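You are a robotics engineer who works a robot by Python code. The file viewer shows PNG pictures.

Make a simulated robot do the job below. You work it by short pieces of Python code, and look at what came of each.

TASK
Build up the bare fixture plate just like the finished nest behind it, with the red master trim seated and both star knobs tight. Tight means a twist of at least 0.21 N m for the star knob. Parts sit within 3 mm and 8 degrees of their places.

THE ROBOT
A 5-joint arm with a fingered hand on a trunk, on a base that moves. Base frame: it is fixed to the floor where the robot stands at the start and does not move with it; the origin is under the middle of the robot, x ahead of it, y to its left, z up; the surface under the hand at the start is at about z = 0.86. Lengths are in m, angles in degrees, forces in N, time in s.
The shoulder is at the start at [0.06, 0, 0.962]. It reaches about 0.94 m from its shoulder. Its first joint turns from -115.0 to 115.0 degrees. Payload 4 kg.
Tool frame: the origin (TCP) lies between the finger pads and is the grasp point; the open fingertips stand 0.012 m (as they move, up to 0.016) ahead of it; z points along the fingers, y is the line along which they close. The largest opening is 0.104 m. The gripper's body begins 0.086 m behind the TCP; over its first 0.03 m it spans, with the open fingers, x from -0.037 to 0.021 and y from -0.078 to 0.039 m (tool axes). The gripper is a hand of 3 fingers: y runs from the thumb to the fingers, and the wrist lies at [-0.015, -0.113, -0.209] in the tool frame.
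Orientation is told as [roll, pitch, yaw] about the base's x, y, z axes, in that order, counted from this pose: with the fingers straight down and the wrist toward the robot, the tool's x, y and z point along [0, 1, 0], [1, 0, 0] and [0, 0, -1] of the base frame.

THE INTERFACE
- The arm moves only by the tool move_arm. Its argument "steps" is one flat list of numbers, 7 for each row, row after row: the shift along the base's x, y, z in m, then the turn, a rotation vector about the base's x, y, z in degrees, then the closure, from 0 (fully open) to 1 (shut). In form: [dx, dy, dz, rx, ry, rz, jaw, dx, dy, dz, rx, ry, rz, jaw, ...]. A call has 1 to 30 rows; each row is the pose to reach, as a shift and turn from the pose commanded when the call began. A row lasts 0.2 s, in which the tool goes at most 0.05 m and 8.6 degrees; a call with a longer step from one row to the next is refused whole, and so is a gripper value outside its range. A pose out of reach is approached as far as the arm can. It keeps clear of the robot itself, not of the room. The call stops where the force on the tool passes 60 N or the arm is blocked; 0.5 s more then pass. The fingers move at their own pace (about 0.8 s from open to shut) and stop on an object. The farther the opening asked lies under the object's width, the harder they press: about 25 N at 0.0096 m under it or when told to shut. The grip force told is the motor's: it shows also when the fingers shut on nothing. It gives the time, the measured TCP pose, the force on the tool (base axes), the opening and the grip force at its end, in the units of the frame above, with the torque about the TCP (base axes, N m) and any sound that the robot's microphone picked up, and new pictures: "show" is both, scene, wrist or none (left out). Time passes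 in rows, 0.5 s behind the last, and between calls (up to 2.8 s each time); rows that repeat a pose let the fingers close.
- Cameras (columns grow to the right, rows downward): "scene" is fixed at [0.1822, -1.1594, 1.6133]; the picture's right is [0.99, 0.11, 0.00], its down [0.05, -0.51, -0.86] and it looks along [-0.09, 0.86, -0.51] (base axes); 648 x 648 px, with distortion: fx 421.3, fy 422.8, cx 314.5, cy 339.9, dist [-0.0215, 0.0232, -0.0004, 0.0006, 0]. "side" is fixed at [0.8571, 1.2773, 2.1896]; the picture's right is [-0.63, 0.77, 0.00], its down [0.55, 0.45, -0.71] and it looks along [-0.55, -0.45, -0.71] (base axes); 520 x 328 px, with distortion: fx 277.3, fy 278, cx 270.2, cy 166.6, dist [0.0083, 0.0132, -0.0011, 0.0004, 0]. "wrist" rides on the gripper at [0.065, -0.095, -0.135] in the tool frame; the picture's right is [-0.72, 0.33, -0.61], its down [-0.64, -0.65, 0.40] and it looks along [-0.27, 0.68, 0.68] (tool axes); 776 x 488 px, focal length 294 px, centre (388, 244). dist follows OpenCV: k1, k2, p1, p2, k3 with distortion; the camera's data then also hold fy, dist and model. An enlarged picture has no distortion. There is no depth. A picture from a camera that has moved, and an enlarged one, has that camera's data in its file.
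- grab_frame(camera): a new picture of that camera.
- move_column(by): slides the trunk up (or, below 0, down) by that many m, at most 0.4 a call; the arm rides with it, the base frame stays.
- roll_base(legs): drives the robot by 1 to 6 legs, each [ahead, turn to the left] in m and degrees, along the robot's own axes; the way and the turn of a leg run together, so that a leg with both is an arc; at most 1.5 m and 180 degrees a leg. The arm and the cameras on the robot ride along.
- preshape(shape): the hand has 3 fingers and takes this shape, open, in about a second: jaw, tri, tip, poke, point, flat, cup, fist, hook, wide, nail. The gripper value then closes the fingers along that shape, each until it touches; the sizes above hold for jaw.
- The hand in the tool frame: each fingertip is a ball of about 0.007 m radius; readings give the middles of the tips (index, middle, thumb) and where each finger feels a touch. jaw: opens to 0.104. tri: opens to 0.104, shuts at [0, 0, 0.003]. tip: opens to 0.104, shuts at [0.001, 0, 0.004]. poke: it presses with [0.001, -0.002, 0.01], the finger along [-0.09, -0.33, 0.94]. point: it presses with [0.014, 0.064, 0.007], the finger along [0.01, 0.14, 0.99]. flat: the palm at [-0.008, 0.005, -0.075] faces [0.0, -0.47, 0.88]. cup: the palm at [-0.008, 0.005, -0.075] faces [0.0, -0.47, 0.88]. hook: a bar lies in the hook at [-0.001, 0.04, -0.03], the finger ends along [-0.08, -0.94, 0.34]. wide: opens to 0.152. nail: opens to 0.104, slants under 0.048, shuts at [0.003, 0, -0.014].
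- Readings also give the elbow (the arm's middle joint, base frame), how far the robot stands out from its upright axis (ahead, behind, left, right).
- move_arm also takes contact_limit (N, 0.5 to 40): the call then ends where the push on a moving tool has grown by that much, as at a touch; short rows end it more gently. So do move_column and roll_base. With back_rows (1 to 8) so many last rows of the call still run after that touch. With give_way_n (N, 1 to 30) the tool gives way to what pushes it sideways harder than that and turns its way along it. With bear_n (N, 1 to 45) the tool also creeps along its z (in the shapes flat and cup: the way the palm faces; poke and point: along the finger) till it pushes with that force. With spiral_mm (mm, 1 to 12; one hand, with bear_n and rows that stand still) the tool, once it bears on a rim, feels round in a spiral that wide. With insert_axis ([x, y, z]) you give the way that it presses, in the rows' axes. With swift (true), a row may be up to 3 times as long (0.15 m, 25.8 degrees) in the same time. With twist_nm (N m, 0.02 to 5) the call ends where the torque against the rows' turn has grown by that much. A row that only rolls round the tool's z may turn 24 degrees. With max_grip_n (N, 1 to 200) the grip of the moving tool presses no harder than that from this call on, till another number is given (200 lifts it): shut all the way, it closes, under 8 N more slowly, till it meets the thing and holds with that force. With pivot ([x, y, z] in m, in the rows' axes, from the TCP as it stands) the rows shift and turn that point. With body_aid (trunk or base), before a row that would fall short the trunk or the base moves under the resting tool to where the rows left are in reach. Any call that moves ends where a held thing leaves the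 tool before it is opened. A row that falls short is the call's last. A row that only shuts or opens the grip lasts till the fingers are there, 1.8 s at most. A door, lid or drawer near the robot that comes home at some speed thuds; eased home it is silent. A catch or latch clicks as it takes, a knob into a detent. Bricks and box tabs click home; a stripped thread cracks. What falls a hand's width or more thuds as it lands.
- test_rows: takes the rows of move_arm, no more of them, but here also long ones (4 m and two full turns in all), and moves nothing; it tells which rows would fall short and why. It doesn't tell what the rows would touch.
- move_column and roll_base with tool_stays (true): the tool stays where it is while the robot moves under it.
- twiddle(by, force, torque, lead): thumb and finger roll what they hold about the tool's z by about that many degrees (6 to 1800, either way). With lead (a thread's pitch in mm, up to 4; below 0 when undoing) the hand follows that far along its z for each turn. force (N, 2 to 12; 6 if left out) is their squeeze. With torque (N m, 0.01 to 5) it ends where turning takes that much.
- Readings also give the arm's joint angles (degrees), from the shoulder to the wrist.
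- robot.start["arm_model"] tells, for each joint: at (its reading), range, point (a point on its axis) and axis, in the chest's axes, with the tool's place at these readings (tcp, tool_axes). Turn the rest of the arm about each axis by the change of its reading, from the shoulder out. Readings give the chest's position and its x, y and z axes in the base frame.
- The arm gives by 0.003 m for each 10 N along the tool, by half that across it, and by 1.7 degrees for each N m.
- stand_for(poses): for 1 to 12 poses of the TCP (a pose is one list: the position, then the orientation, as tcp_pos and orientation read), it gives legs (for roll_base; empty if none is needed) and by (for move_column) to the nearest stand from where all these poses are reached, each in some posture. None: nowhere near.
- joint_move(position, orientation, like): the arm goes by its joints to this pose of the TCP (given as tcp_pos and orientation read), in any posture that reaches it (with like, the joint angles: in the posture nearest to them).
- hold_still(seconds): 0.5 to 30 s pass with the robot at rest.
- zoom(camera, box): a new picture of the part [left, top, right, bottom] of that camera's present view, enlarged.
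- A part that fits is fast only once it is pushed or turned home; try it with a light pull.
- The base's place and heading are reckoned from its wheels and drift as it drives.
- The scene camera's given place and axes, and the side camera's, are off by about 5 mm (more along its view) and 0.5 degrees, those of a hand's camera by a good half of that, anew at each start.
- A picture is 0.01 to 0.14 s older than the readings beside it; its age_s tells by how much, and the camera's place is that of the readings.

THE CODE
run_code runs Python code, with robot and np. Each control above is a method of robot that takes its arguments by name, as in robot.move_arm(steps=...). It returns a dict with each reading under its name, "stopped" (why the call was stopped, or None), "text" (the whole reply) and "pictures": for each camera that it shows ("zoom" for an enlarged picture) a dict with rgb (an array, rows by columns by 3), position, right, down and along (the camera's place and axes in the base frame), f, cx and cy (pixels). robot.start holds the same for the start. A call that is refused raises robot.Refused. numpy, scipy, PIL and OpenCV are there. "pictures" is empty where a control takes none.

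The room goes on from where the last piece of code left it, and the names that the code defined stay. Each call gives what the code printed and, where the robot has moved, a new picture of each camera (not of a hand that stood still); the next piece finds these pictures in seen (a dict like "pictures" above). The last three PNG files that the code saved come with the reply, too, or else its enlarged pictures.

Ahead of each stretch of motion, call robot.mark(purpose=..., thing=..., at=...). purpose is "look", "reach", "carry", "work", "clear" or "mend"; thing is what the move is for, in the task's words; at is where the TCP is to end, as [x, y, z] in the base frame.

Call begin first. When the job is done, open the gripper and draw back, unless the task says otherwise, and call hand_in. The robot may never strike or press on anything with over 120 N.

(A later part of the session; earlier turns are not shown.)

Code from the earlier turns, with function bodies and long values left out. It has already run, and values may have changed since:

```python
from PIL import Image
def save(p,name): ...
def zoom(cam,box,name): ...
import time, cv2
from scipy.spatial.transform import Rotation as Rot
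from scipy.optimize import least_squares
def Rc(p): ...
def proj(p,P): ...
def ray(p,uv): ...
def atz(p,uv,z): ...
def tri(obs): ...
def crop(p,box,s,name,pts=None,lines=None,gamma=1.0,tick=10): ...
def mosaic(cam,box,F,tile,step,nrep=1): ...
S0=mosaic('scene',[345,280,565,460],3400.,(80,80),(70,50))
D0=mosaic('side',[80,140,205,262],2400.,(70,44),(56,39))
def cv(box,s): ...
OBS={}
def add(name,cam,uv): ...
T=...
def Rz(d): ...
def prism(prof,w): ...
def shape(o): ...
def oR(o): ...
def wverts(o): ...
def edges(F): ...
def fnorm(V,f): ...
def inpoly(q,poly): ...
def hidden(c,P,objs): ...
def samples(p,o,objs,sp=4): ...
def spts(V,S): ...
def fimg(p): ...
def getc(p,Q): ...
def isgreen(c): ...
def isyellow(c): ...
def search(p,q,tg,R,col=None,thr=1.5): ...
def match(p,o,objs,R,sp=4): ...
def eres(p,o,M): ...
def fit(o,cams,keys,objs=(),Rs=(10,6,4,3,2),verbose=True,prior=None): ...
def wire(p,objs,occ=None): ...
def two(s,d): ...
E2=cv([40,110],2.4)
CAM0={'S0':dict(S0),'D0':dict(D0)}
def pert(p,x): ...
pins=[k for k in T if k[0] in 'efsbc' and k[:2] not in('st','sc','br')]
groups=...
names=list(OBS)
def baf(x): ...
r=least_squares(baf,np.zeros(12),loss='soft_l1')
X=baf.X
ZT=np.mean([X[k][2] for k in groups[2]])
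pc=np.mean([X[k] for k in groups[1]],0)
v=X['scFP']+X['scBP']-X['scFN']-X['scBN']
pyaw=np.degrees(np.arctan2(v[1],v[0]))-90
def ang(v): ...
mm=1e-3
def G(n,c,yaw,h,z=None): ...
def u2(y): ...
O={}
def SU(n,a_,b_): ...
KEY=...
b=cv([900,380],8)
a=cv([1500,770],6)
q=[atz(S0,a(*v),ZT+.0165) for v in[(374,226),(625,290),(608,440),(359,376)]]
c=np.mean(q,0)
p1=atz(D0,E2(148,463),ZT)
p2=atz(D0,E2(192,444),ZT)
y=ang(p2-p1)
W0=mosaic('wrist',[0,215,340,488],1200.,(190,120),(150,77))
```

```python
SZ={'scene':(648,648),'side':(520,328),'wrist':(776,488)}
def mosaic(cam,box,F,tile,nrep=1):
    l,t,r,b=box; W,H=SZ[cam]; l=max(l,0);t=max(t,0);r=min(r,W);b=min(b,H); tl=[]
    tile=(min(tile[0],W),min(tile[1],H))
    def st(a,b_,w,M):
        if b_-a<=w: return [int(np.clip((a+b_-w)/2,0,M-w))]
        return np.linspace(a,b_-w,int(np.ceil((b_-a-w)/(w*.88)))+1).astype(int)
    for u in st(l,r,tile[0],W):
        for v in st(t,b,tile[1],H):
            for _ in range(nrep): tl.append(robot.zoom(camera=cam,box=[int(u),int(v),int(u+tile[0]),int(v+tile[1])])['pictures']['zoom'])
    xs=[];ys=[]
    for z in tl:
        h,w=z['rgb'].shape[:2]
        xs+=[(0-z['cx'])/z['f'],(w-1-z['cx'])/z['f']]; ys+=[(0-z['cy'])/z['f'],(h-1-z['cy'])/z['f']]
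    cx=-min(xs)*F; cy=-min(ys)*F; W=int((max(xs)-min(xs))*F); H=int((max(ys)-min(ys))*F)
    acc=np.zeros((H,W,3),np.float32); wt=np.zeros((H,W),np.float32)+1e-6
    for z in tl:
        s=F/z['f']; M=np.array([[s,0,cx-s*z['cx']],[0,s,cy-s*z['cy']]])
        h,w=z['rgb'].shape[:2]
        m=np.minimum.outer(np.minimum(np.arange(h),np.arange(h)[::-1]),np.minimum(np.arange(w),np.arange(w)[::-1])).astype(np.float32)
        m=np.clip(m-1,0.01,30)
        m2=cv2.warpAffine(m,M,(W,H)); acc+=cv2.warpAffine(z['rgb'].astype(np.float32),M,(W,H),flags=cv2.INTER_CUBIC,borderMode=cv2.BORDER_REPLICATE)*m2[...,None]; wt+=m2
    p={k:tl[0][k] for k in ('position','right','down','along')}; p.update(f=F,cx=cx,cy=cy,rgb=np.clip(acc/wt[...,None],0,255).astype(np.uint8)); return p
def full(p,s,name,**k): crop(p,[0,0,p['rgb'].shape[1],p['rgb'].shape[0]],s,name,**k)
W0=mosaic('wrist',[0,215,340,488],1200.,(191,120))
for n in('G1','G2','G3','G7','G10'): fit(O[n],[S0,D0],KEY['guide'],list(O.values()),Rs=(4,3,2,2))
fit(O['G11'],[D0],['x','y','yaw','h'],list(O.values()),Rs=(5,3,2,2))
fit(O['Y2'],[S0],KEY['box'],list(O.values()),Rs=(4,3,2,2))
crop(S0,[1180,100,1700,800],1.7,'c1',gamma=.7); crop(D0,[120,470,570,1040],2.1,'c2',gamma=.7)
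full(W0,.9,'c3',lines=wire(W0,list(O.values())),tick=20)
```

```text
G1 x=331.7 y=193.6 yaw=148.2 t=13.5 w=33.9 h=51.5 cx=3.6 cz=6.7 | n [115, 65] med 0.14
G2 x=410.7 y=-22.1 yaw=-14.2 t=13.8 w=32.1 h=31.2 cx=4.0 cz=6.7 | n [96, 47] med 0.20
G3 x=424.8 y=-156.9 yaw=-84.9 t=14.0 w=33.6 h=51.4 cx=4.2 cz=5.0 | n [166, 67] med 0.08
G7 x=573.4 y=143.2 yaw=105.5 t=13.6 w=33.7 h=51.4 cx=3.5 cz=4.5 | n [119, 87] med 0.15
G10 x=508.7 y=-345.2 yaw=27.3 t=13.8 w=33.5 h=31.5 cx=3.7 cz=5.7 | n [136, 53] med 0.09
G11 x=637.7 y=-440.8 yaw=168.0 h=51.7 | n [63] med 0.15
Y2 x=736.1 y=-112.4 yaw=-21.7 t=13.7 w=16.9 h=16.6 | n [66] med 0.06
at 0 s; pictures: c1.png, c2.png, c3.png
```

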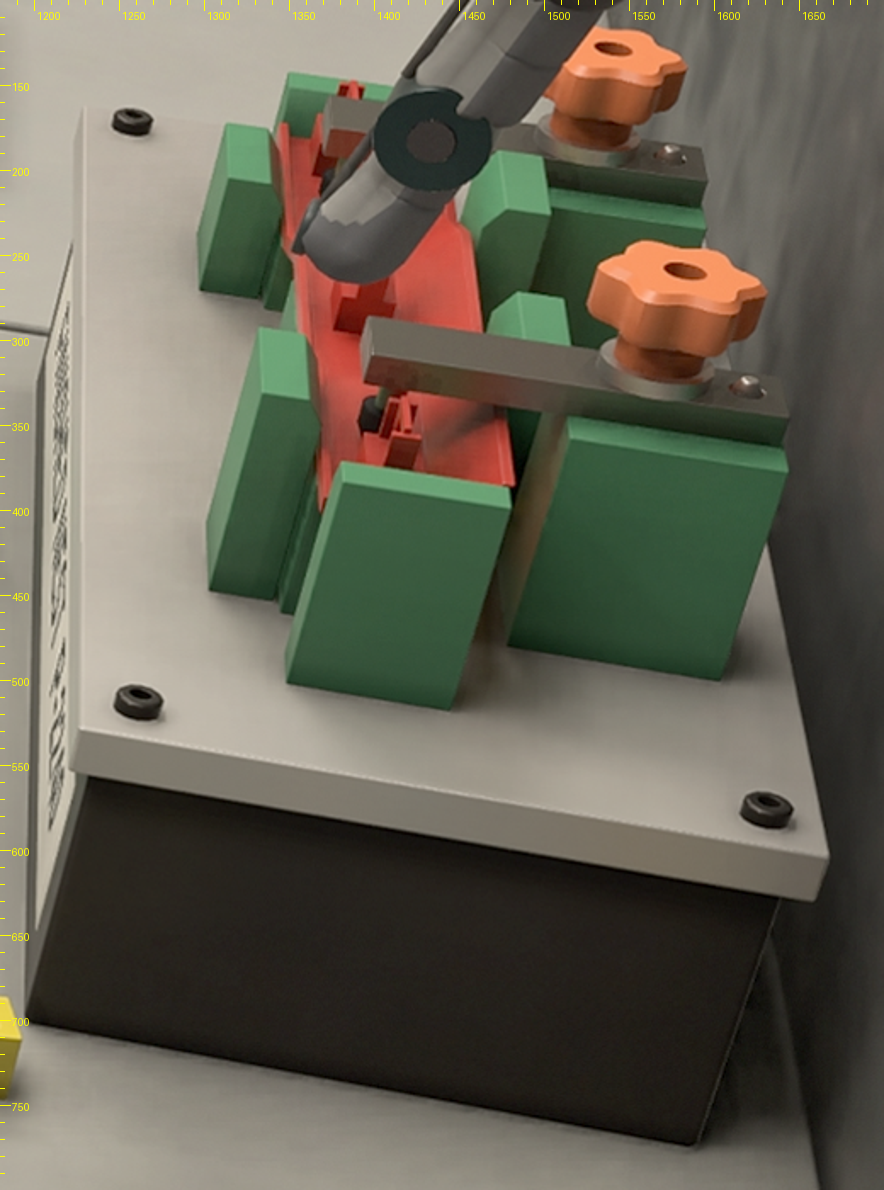

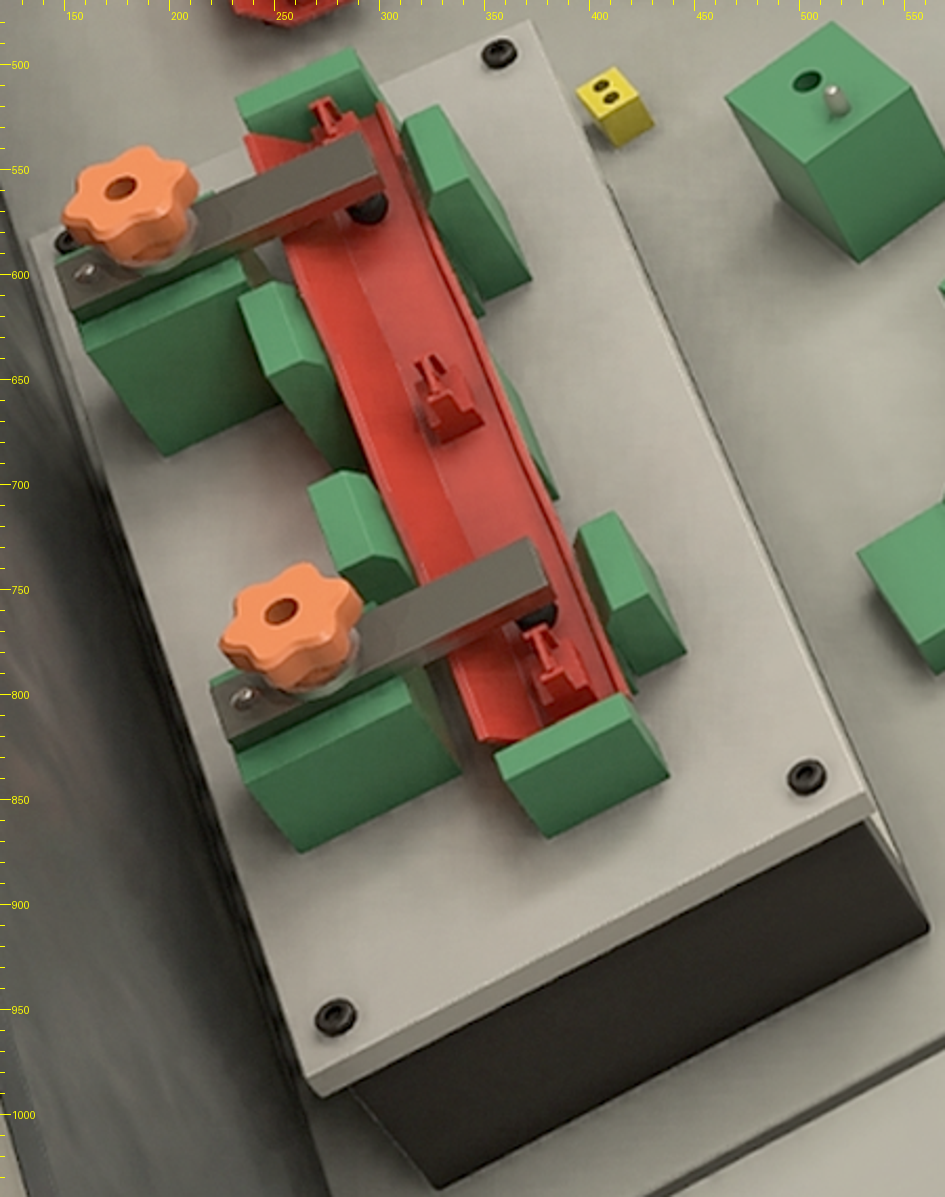

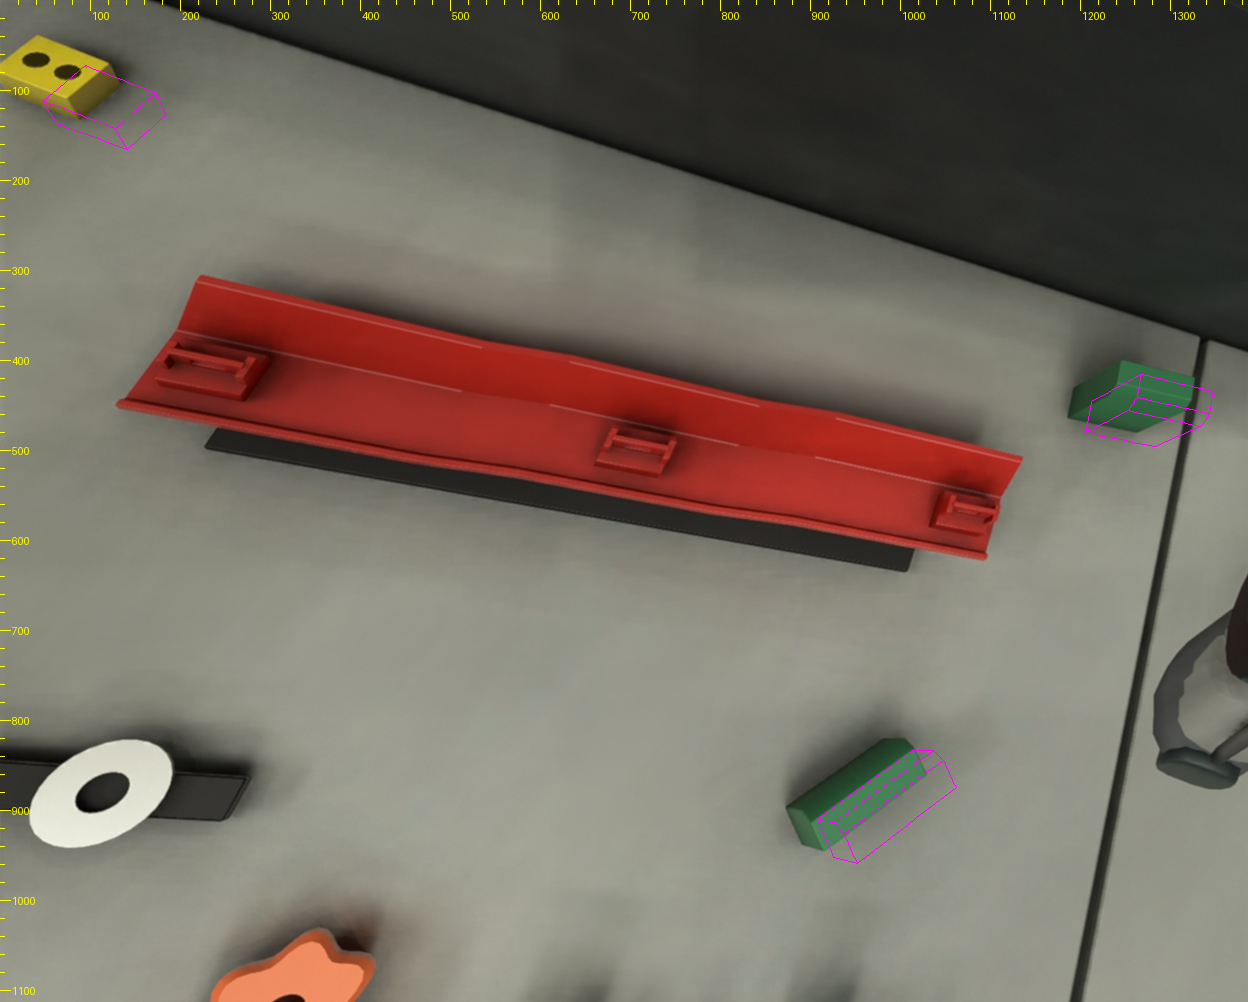

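```python
a=cv([1180,100],1.7);b=cv([120,470],2.1)
nFP,e1=two(a(132,118),b(806,773)); nFN,e2=two(a(138,698),b(498,49)); print(nFP,nFN,e1,e2)
nyaw=ang(nFP-nFN)-90; nc=(nFP+nFN)/2+u2(nyaw)*.0629; nz=nc[2]-.004; print(nc,nyaw,nz)
ZP=ZT+.011
def slots(c,yaw,z,pre):
    def P(u,v): q=np.array([c[0],c[1],0])+Rz(yaw)@[u*mm,v*mm,0]; return dict(x=q[0],y=q[1],z=z)
    g=lambda n,u,v,y,h: dict(n=pre+n,k='guide',yaw=yaw+y,t=.0138,w=.0337,cx=.004,cz=.0067,h=h*mm,**P(u,v))
    s=lambda n,v,h: dict(n=pre+n,k='sup',yaw=yaw,t=.0347,w=.0437,lw=.0073,l0=.001,lh=.009,h=h*mm,**P(-15.3,v))
    k=lambda n,v,h: dict(n=pre+n,k='box',yaw=yaw,t=.0437,w=.0398,h=h*mm,**P(36.3,v))
    yy=lambda n,v: dict(n=pre+n,k='box',col='y',yaw=yaw,t=.0137,w=.017,h=.0165,**P(-19.2,v))
    L=[g('eP',-15.4,127.5,-90,31.5),g('eN',-15.4,-127.5,90,51.5),g('fP',-40.9,79.8,0,31.5),g('fN',-40.9,-79.8,0,51.5),g('bP',11.6,39.9,180,51.5),g('bN',11.6,-39.9,180,51.5),
       s('sP',79.8,17.4),s('sM',0,25.4),s('sN',-79.8,33.4),k('cP',79.8,37.4),k('cN',-79.8,53.4),yy('yP',39.9),yy('yN',-39.9)]
    return {o['n'][len(pre):]:o for o in L}
N=slots(nc,nyaw,nz,'n_')
crop(S0,[1250,100,1680,560],2.3,'c1',gamma=.7,lines=wire(S0,list(N.values()))); crop(D0,[130,470,480,900],2.6,'c2',gamma=.7,lines=wire(D0,list(N.values())))
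# label
zl=mosaic('scene',[488,305,504,370],6000.,(54,54),nrep=4)
for k in ('position','right','down','along'): zl[k]=S0[k]
ims=[]
for off in(-.066,-.070):
    vv,zz=np.meshgrid(np.linspace(.17,-.17,1300),np.linspace(nz,ZT,330))
    P=np.array([nc[0],nc[1],0])+np.stack([0*vv+off,vv,zz],-1)@Rz(nyaw).T
    q=proj(zl,P.reshape(-1,3)).reshape(330,1300,2).astype(np.float32); ims.append(cv2.remap(zl['rgb'],q[...,0],q[...,1],cv2.INTER_CUBIC))
Image.fromarray(np.vstack(ims)).save('c3.png')
```

```text
[0.7159 0.2885 0.9455] [ 0.6353 -0.017   0.9458] [np.float64(0.00012122987641738929), np.float64(0.0001212298764175293)] [np.float64(8.296557095625606e-05), np.float64(8.296557095641041e-05)]
[0.7364 0.1197 0.9457] -14.78693911689166 0.9416635980836796
at 0 s; pictures: c1.png, c2.png, c3.png
```

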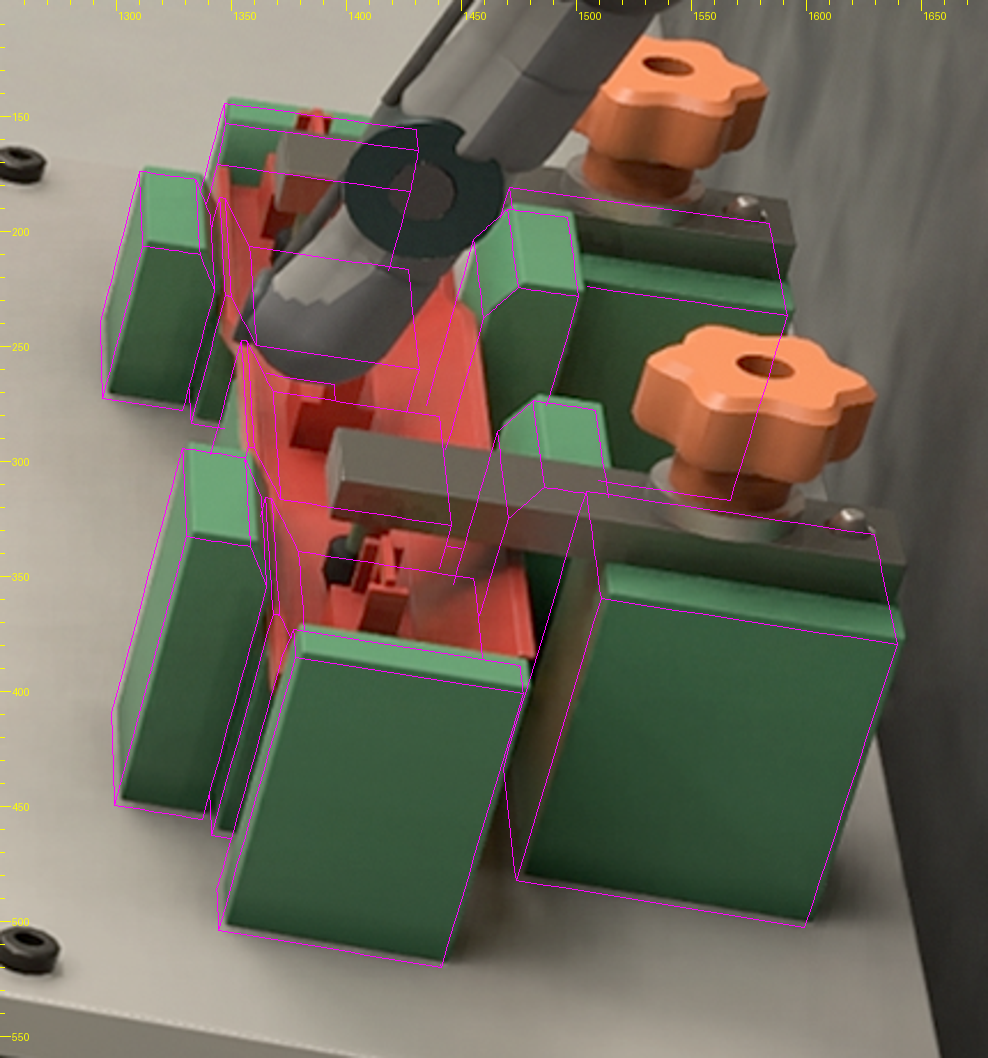

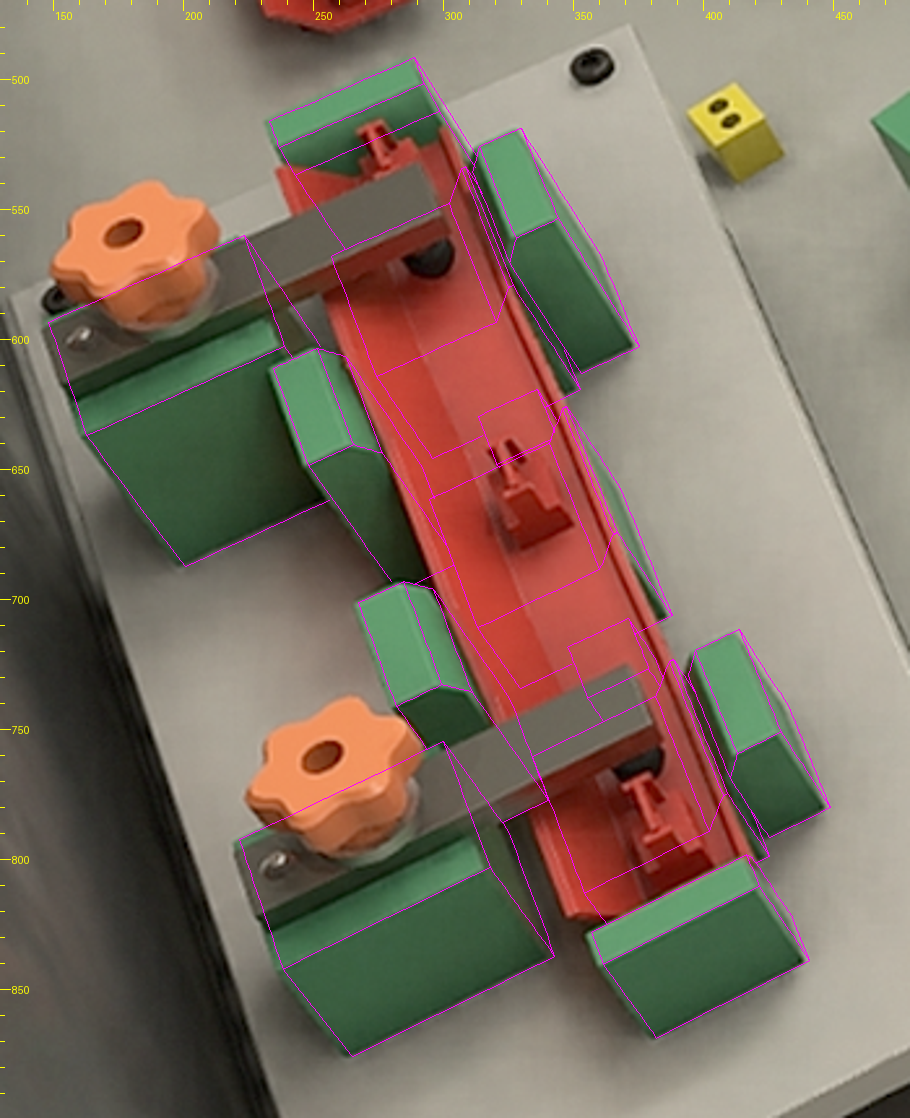

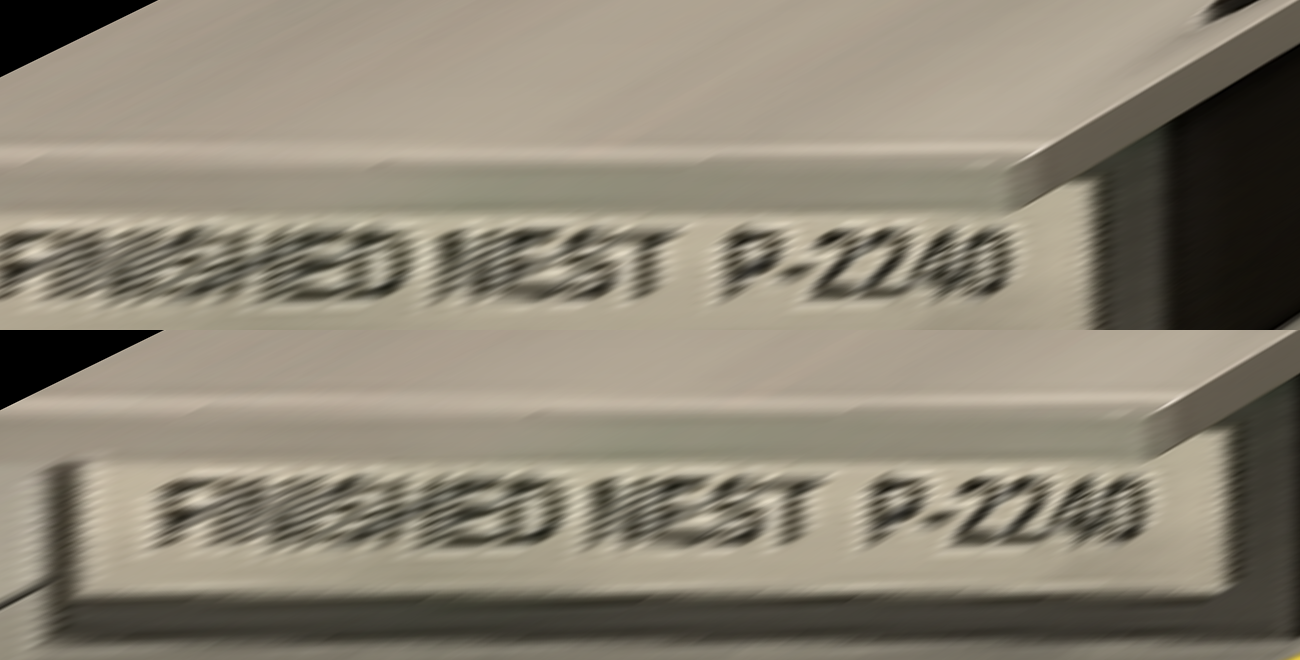

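```python
def fixcam(p,ref):
    for k in ('position','right','down','along'): p[k]=ref[k]
    return p
SB=fixcam(mosaic('scene',[120,120,440,648],900.,(300,300)),S0); full(SB,1,'c1',tick=20,gamma=.65)
DB=fixcam(mosaic('side',[100,50,360,328],1000.,(200,126)),D0); full(DB,1,'c2',tick=20,gamma=.65)
```

```text
at 0 s; pictures: c1.png, c2.png
```

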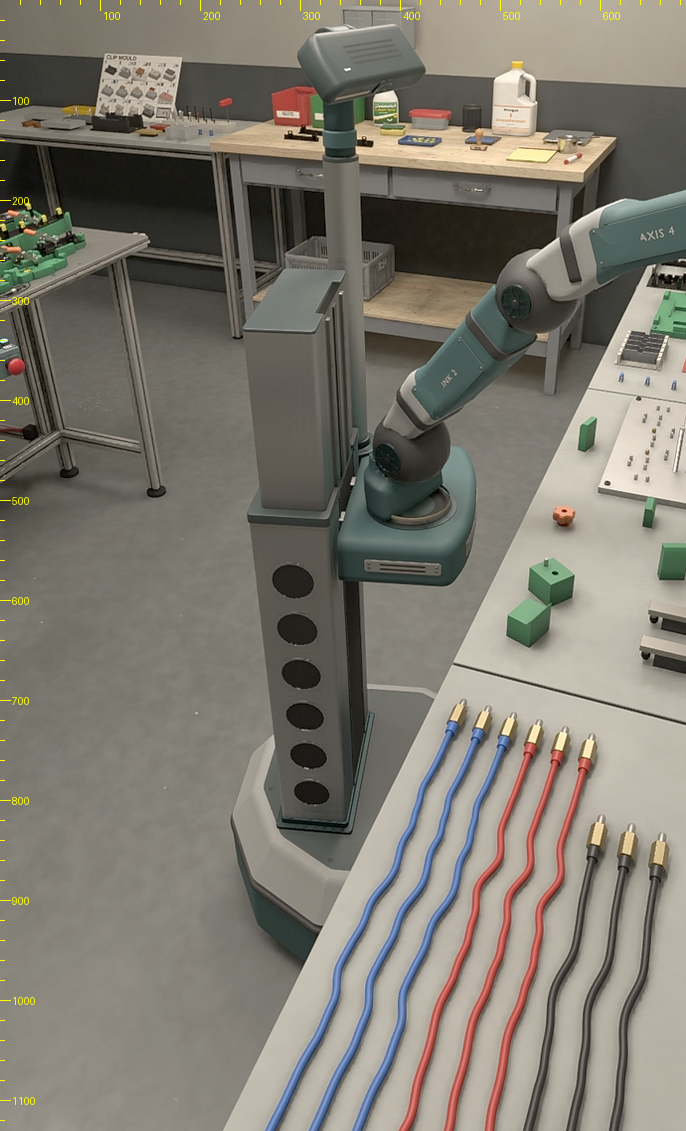

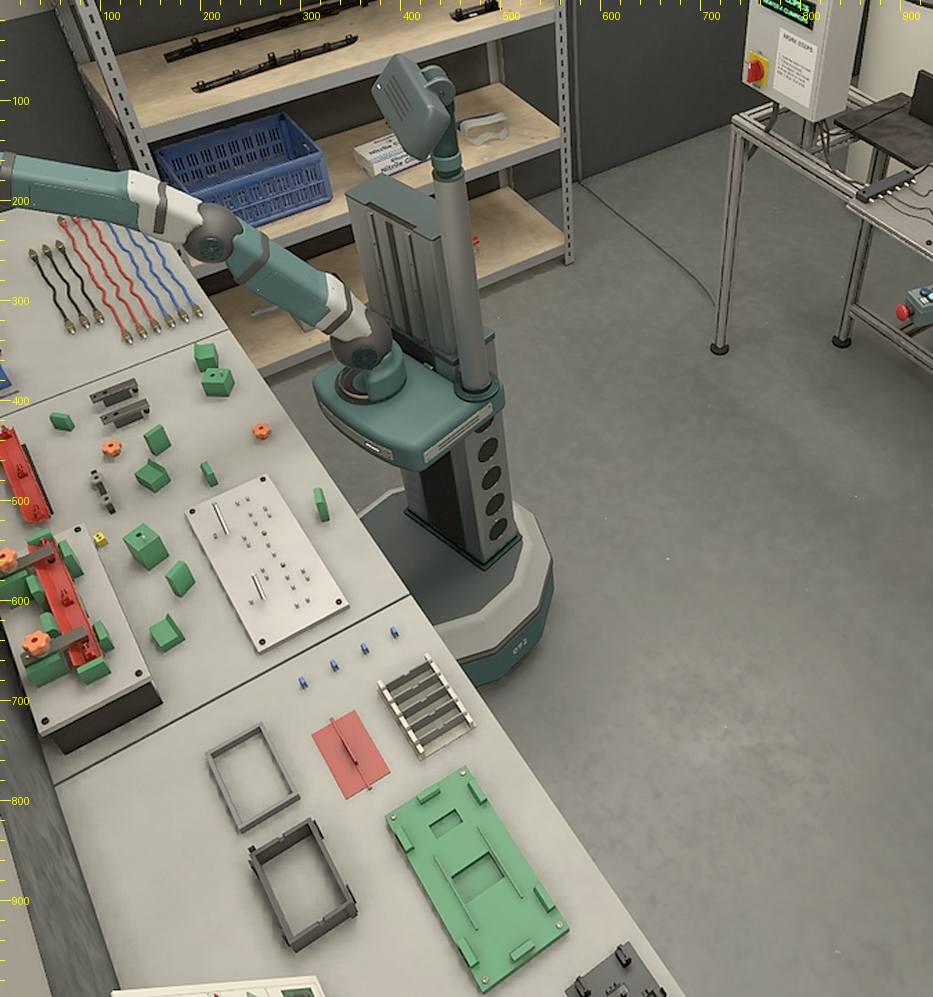

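```python
def PL(P): # world -> plate coords (m), z above table
    return (np.array(P,float)-[pc[0],pc[1],ZT])@Rz(pyaw)
def LP(q): return np.array(q,float)@Rz(pyaw).T+[pc[0],pc[1],ZT]
e=cv([0,0],1)
print('edge',[PL(atz(SB,e(*v),ZT)) for v in[(453,663),(222,1131),(589,389)]])
print('back',[PL(atz(DB,e(*v),ZT)) for v in[(55,785),(120,985)]])
print('robot',PL([0,0,0]))
for o in O.values(): print(o['n'],PL([o['x'],o['y'],o['z']])[:2],round(o['yaw']-pyaw,1))
for k in('K1','K2','W1','W2','B1h','B1p','B2h','B2p','B1a','B1b','B2a','B2b'): print(k,PL(X[k]))
for nm,s,d in[('basecorner',(233,812),None)]: pass
print('base top outline',[atz(DB,e(*v),.25)[:2] for v in[(553,560),(545,610),(500,660),(520,495),(400,487)]])
print('base top outline',[atz(SB,e(*v),.25)[:2] for v in[(232,820),(255,905),(300,935),(250,755),(370,685),(425,690)]])
print('platform',[atz(DB,e(*v),.85)[:2] for v in[(315,375),(425,455),(500,400)]])
AM=robot.start['arm_model']; JI=[0,1,3,5,6]
def fk(q):
    R=np.eye(3); t=np.zeros(3); pts=[]
    for i,j in enumerate(JI):
        a=np.array(AM['axis'][j]); a=a/np.linalg.norm(a); p=np.array(AM['point'][j]); pts.append(R@p+t)
        Rj=Rot.from_rotvec(a*np.radians(q[i]-AM['at'][j])).as_matrix(); t=t+R@(p-Rj@p); R=R@Rj
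    U,_,Vt=np.linalg.svd(np.array(AM['tool_axes']).T)
    return R@np.array(AM['tcp'])+t, R@(U@Vt), np.array(pts)
p,R,pts=fk([0,0,0,0,0]); print(p,R,pts)
R0=np.array([[0,1,0],[1,0,0],[0,0,-1.]]).T
def ori2R(o): return Rot.from_euler('xyz',o,degrees=True).as_matrix()@R0
def R2ori(R): return Rot.from_matrix(R@R0.T).as_euler('xyz',degrees=True)
for P,y in [(LP([-.015,0,.06]),-14.8),(LP([-.015,0,.06]),-50),(LP([.27,-.42,.06]),-14.8),(LP([.337,-.57,.06]),-14.8),(LP([.18,.055,.06]),-14.8),(LP([-.015,0,.06]),170)]:
    r=robot.stand_for(poses=[list(map(float,P))+[0,0,y]]); print(r['text'])
```

```text
edge [array([-0.1643, -0.6094,  0.    ]), array([-0.1649, -1.1328,  0.    ]), array([-0.1621,  0.1966,  0.    ])]
back [array([0.3826, 0.1985, 0.    ]), array([0.3835, 0.504 , 0.    ])]
robot [-0.392  -0.3046 -0.8608]
G2 [ 0.0107 -0.2212] 0.5
G3 [ 0.0587 -0.3479] -70.1
G7 [ 0.1259 -0.0198] 120.3
G10 [ 0.1879 -0.5085] 42.1
SM [ 0.0936 -0.2755] 21.5
SL [0.1772 0.0555] 6.5
SH [-0.0939 -0.526 ] -199.8
CL [-0.086  -0.4399] 142.4
CH [ 0.1504 -0.1145] 106.5
Y1 [ 0.2086 -0.1911] 10.6
G1 [-0.1207 -0.0328] 163.0
Y2 [ 0.3483 -0.2254] -7.0
G11 [ 0.3371 -0.5681] 182.7
K1 [-0.1065 -0.2716  0.0219]
K2 [ 0.1314 -0.3874  0.0218]
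W1 [ 0.1749 -0.2702  0.0158]
W2 [ 0.175  -0.3299  0.0158]
B1h [ 0.1    -0.4548  0.0297]
B1p [ 0.1192 -0.4547  0.0296]
B2h [ 0.1001 -0.5254  0.0301]
B2p [ 0.1191 -0.5249  0.0298]
B1a [ 0.0423 -0.4464  0.0305]
B1b [ 0.0422 -0.4642  0.0291]
B2a [ 0.0423 -0.5159  0.0301]
B2b [ 0.0423 -0.5341  0.0291]
base top outline [array([-0.1695,  0.2315]), array([-0.0519,  0.3132]), array([0.1086, 0.3252]), array([-0.268 ,  0.0288]), array([-0.0907, -0.2274])]
base top outline [array([-0.2556, -0.1373]), array([-0.1728, -0.2937]), array([-0.0889, -0.3366]), array([-0.2622,  0.011 ]), array([-0.0597,  0.2208]), array([0.057 , 0.2179])]
platform [array([ 0.1117, -0.1151]), array([0.1204, 0.2136]), array([-0.0714,  0.2179])]
[0.0953 0.0151 0.9295] [[-0.     -0.7987  0.6017]
 [ 1.     -0.      0.    ]
 [ 0.      0.6017  0.7987]] [[ 0.06    0.     -0.0999]
 [ 0.06    0.      0.0001]
 [ 0.0974 -0.      0.3395]
 [ 0.06    0.      0.6941]
 [ 0.06   -0.      0.7641]]
legs: [[0.0, -76.0], [-0.3092, 0.0], [0.0, 76.0]]
by: 0.0
legs: None
by: None
legs: [[0.0, 45.0], [-0.1061, 0.0], [0.0, -105.0]]
by: 0.1
legs: None
by: None
legs: [[0.0, -90.0], [-0.3, 0.0], [0.0, 120.0]]
by: 0.0
legs: None
by: None
at 0 s; pictures: scene, wrist, side
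```

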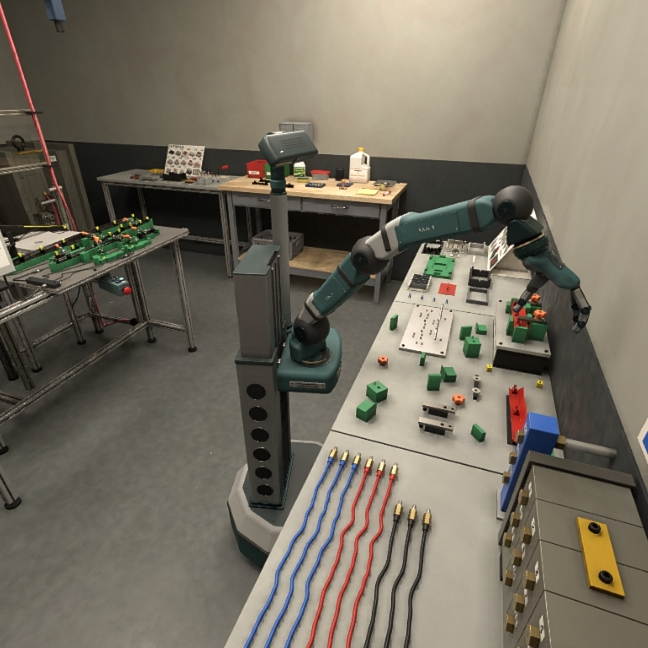

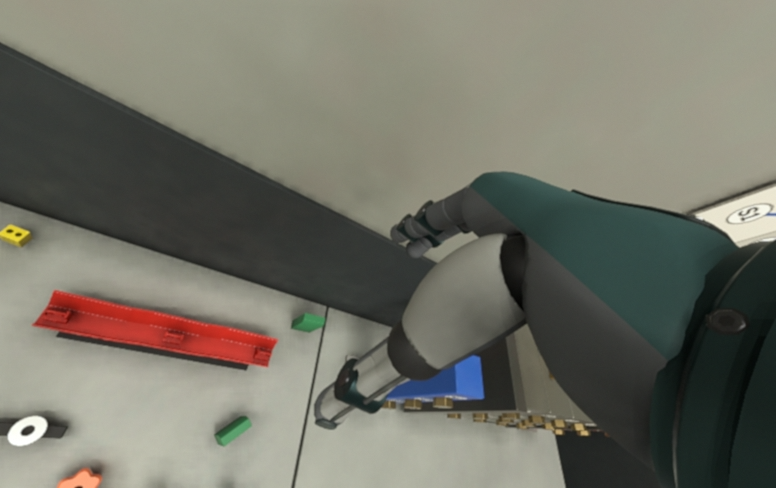

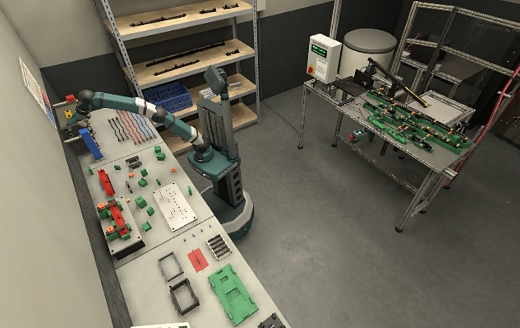

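```python
lib2=r'''
_p,RZ0,_pts=fk([0,0,0,0,0]); T0=_p-_pts[3]; AT=RZ0.T@[0,0,1.]; WT=-RZ0.T@T0
L1v=_pts[2]-_pts[1]; L2v=_pts[3]-_pts[2]; L1=np.hypot(L1v[0],L1v[2]); L2=np.hypot(L2v[0],L2v[2]); A1=np.degrees(np.arctan2(L1v[0],L1v[2])); A2_=np.degrees(np.arctan2(L2v[0],L2v[2]))
def Ry(d):
    c,s=np.cos(np.radians(d)),np.sin(np.radians(d)); return np.array([[c,0,s],[0,1,0],[-s,0,c]])
def wrap(a): return (a+180)%360-180
ST={}
LOG=[]
def upd(r):
    ST.update({k:v for k,v in r.items() if k!='pictures'}); LOG.append({k:v for k,v in r.items() if k!='pictures'}); return r
def chest():
    A=np.array(ST['chest axes'],float); h=ST['robot x, y, heading'][2]; h2=ang(A[0]); h=h2 if abs(wrap(h-h2))>.3 else h
    return np.array(ST['chest position'])+Rz(h)@[.06,0,0],h
def tcp(): return np.array(ST['tcp_pos']),ori2R(ST['orientation'])
def solve(p,th,ro,sh=None):
    s,h=sh or chest(); M=Ry(th)@Rz(ro); d=M@T0; v=np.array(p)-s; D=np.hypot(v[0],v[1]); rad=np.sqrt(max(D*D-d[1]**2,1e-9))
    az=ang(v)-np.degrees(np.arctan2(d[1],rad)); wr=rad-d[0]; wz=v[2]-d[2]; L=np.hypot(wr,wz)
    c=(L*L-L1*L1-L2*L2)/(2*L1*L2); e=np.degrees(np.arccos(np.clip(c,-1,1)))
    a1=np.degrees(np.arctan2(wr,wz)-np.arctan2(L2*np.sin(np.radians(e)),L1+L2*np.cos(np.radians(e))))
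    j2=a1-A1; j4=e+A1-A2_
    return Rz(az)@M@RZ0,np.array([wrap(h-az),j2,j4,th-j2-j4,ro]),L,az
def bad(q,L):
    lim=[(-112,112),(-18,155),(2,147),(-115,115),(-172,172)]
    return [('j%d'%i,round(float(q[i]),1)) for i in range(5) if not lim[i][0]+.5<=q[i]<=lim[i][1]-.5]+([('L',round(float(L),3))] if L>.688 else [])
def par(p,R,sh=None):
    s,h=sh or chest(); w=p+R@WT; az=ang(w-s); M=Rz(-az)@R@RZ0.T; a=M[:,2]
    th=np.degrees(np.arctan2(a[0],a[2]))%360; Q=Ry(-th)@M
    return th,np.degrees(np.arctan2(Q[1,0]-Q[0,1],Q[0,0]+Q[1,1])),np.degrees(np.arcsin(a[1]))
def toolR(gam,phi,psi=0): # closing direction gam, lean phi about it, pitch psi
    return Rz(gam)@Ry(psi)@Rot.from_rotvec([np.radians(phi),0,0]).as_matrix()@R0
def grasp_par(p,gam,sh=None,psi=0):
    from scipy.optimize import brentq
    phi=brentq(lambda f:par(p,toolR(gam,f,psi),sh)[2],-70,70); th,ro,_=par(p,toolR(gam,phi,psi),sh); return th,ro,phi
def cur():
    p,R=tcp(); th,ro,_=par(p,R); j=ST['joint angles'][6]; ro=j+wrap(ro-j); return np.r_[p,th,ro]
JAW=[0.]
def path(W,vmax=.045,wmax=7.8,blend=.05,start=None,sh=None):
    # W: waypoints [x,y,z,th,ro,jaw]; corners are rounded, speed eased at both ends
    W=np.array([np.r_[cur(),JAW[0]] if start is None else start]+[list(w) for w in W],float); D=[W[0]]
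    ln=lambda a,b:max(np.linalg.norm((a-b)[:3]),np.abs(a-b)[3:5].max()*.004,1e-6)
    for i in range(1,len(W)):
        if i<len(W)-1:
            a,b,c=W[i-1],W[i],W[i+1]; r=min(blend,ln(a,b)*.5,ln(b,c)*.5); a2=b+(a-b)*r/ln(a,b); c2=b+(c-b)*r/ln(b,c)
            D+=list(np.linspace(D[-1],a2,30)[1:]); D+=[(1-t)**2*a2+2*t*(1-t)*b+t*t*c2 for t in np.linspace(0,1,15)[1:]]
        else: D+=list(np.linspace(D[-1],W[i],30)[1:])
    D=np.array(D); Rs=Rot.from_matrix([solve(d[:3],d[3],d[4],sh)[0] for d in D])
    ds=np.maximum(np.linalg.norm(np.diff(D[:,:3],axis=0),axis=1)/vmax,np.degrees((Rs[1:]*Rs[:-1].inv()).magnitude())/wmax)+1e-6
    s=np.r_[0,np.cumsum(ds)]; S=s[-1]; n=int(np.ceil(S+1.4)); w=np.ones(n); 
    if n>=3: w[0]=.55; w[-1]=.3; w[-2]=min(w[-2],.75)
    t=np.cumsum(w)/w.sum()*S
    return np.array([np.interp(t,s,D[:,i]) for i in range(6)]).T
def rows_for(Pt,p0=None,R0_=None):
    if p0 is None: p0,R0_=tcp()
    rows=[]
    for w in Pt:
        R,q,L,az=solve(w[:3],w[3],w[4]); b=bad(q,L)
        if b: print('limit',b,w)
        rows.append(list(w[:3]-p0)+list(np.degrees(Rot.from_matrix(R@R0_.T).as_rotvec()))+[float(np.clip(w[5],0,1))])
    return rows
def flat(rows): return [round(float(v),5) for r in rows for v in r]
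def brief(r):
    print('t',r['time_s'],'tcp',r['tcp_pos'],r['orientation'],'F',r['wrist_force'],'T',r['ft_torque'],'w',r['gripper_width'],'g',r['grasp_force'],'j',r['joint angles'],'stop',r['stopped'])
    known=('time_s','tcp_pos','orientation','wrist_force','ft_torque','gripper_width','grasp_force','shape','fingertips','joint angles','elbow','trunk travel','robot x','stands out','chest')
    for l in r['text'].split('\n'):
        if not l.startswith(known): print('   ',l)
def run(Pt,test=False,**k):
    n=int(np.ceil(len(Pt)/30))
    for ch in np.array_split(Pt,n):
        rows=rows_for(ch)
        if test: print(len(Pt),robot.test_rows(steps=flat(rows))['text']); return
        r=upd(robot.move_arm(steps=flat(rows),**k)); JAW[0]=rows[-1][6]; brief(r)
        if r['stopped']: break
    return r
def go(W,test=False,vmax=.045,wmax=7.8,blend=.05,**k): return run(path(W,vmax,wmax,blend),test,**k)
def mark(purpose,thing,at): robot.mark(purpose=purpose,thing=thing,at=[round(float(v),4) for v in at[:3]])
'''
open('lib2.py','w').write(lib2); exec(lib2); upd(robot.start)
print(T0,AT,WT,L1,L2,A1,A2_); c=cur(); print(c,solve(c[:3],c[3],c[4])[1:],par(*tcp()))
H0=fixcam(mosaic('scene',[490,215,600,345],3000.,(100,100)),S0); full(H0,1,'c1',gamma=.6,tick=20)
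zoom('side',[300,30,350,85],'c2'); zoom('side',[10,50,80,140],'c3')
```

```text
[0.0353 0.0151 0.2354] [0.     0.6017 0.7987] [-0.0151 -0.1134 -0.2093] 0.34141291408623037 0.3566083918549919 6.2843957471241225 -6.022210959241329
[  0.5855  -0.3355   1.2032 143.0043   0.3473] (array([34.119 , 29.2709, 37.7754, 75.9581,  0.3473]), np.float64(0.6808599482107401), np.float64(-34.019030088253935)) (np.float64(143.00433716656295), np.float64(0.34732353525398285), np.float64(-0.01194127838858199))
at 0 s; pictures: c1.png, c2.png, c3.png
```

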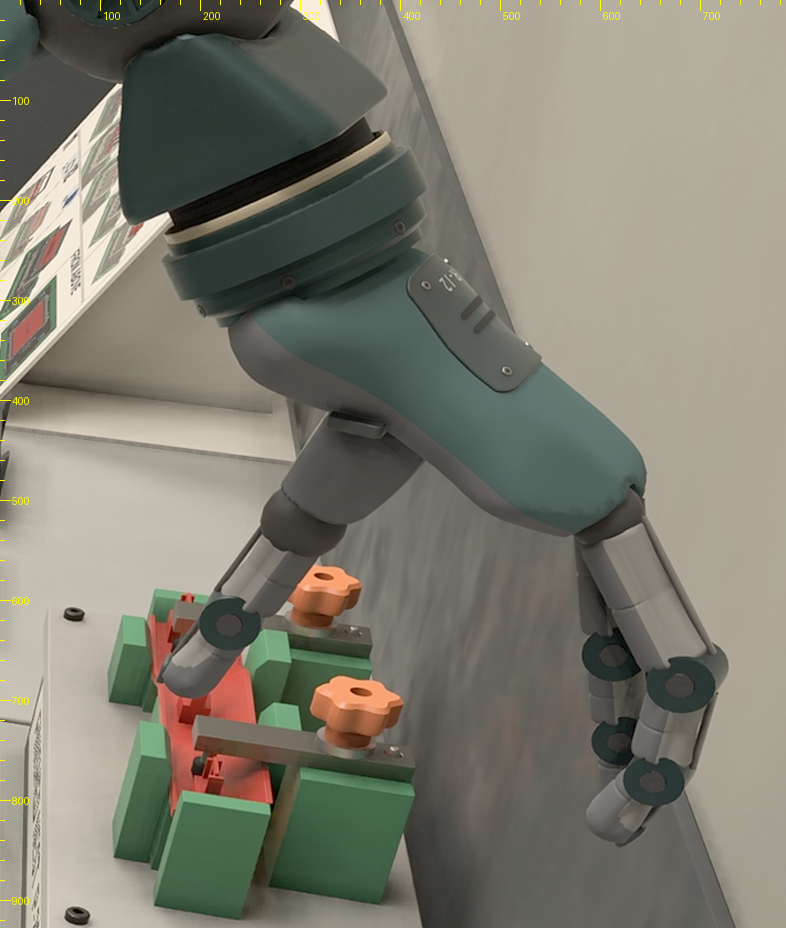

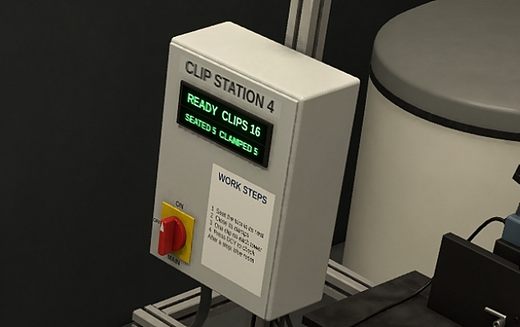

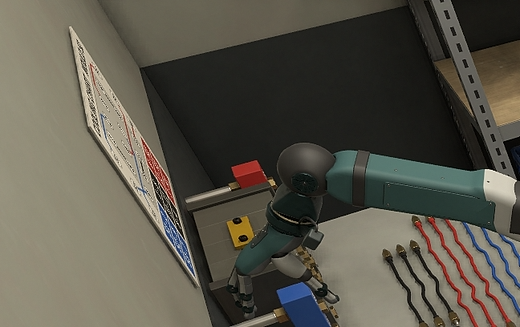

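```python
w=robot.start['pictures']['wrist']; p,R=tcp()
CT=(w['position']-p)@R; CR=Rc(w)@R; print(CT,CR)
def wcam(p,R): 
    M=CR@R.T; return dict(position=p+R@CT,right=M[0],down=M[1],along=M[2],f=293.8,cx=388.,cy=244.)
sh=(chest()[0]+[0,0,.29],0.1)
for q in([0,-.02,.14],[0,-.1,.14],[-.02,-.15,.12]):
    P=LP(q); R,j,L,az=solve(P,143,0,sh); c=wcam(P,R)
    print(q,j,bad(j,L)); print(proj(c,[[N[k]['x'],N[k]['y'],N[k]['z']] for k in('yP','yN','eP','eN')]).round(0).tolist(), proj(c,[X[k] for k in('scFP','scBP','scFN','scBN','eP0','eN0')]).round(0).tolist())
```

```text
[ 0.0663 -0.0956 -0.1355] [[-0.72    0.3257 -0.6128]
 [-0.6405 -0.652   0.4059]
 [-0.2674  0.6846  0.678 ]]
[0, -0.02, 0.14] [-21.8425  25.9147 138.1603 -21.075    0.    ] []
[[475.0, 222.0], [501.0, 273.0], [451.0, 169.0], [532.0, 334.0]] [[162.0, 167.0], [297.0, 172.0], [276.0, 586.0], [404.0, 457.0], [223.0, 193.0], [317.0, 492.0]]
[0, -0.1, 0.14] [-12.2539  22.6203 146.2461 -25.8664   0.    ] []
[[429.0, 147.0], [457.0, 195.0], [400.0, 97.0], [490.0, 247.0]] [[77.0, 94.0], [235.0, 103.0], [260.0, 460.0], [375.0, 359.0], [153.0, 121.0], [290.0, 386.0]]
[-0.02, -0.15, 0.12] [ -6.3536  25.239  152.5015 -34.7405   0.    ] [('j2', 152.5)]
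[[410.0, 91.0], [441.0, 138.0], [377.0, 40.0], [477.0, 190.0]] [[28.0, 22.0], [204.0, 43.0], [267.0, 381.0], [371.0, 295.0], [116.0, 54.0], [290.0, 316.0]]
at 0 s; pictures: none, as the robot has not moved
```

```python
P=LP([.04,-.14,.14])
mark('look','finished nest',P)
r=upd(robot.move_column(by=.25,tool_stays=True)); brief(r); print(ST['chest position'])
r=go([[*P,143,0,.68]]); print(ST['fingertips'],ST['chest position'])
W1=mosaic('wrist',[330,60,560,260],1400.,(160,100)); full(W1,1.1,'c1',gamma=.8,tick=20)
```

```text
t 4.3 tcp [0.5859, -0.3349, 1.2014] [0.2, 0.1, -34.3] F [0.5, 0.3, 0.3] T [0.01, 0.0, -0.01] w 0.1039 g 0.0 j [33.9, 23.1, 0.0, 89.1, 0.0, 30.9, 0.4] stop None
[0.0016, 0.0001, 1.2124]
t 7.2 tcp [0.4595, 0.0498, 1.0024] [0.1, -0.2, 5.0] F [-0.1, 0.5, -1.0] T [0.01, -0.01, -0.01] w 0.0333 g 0.0 j [-5.0, 15.3, 0.0, 143.6, 0.0, -16.1, 0.0] stop None
    joints allow a turn about the tool's z of: [0.0, 0.0]
[[0.0056, 0.0221, 0.0037], [-0.0105, 0.0221, 0.0033], [-0.0002, -0.0244, 0.0031]] [0.0016, 0.0001, 1.2123]
at 7 s; pictures: scene, wrist, side, c1.png
```

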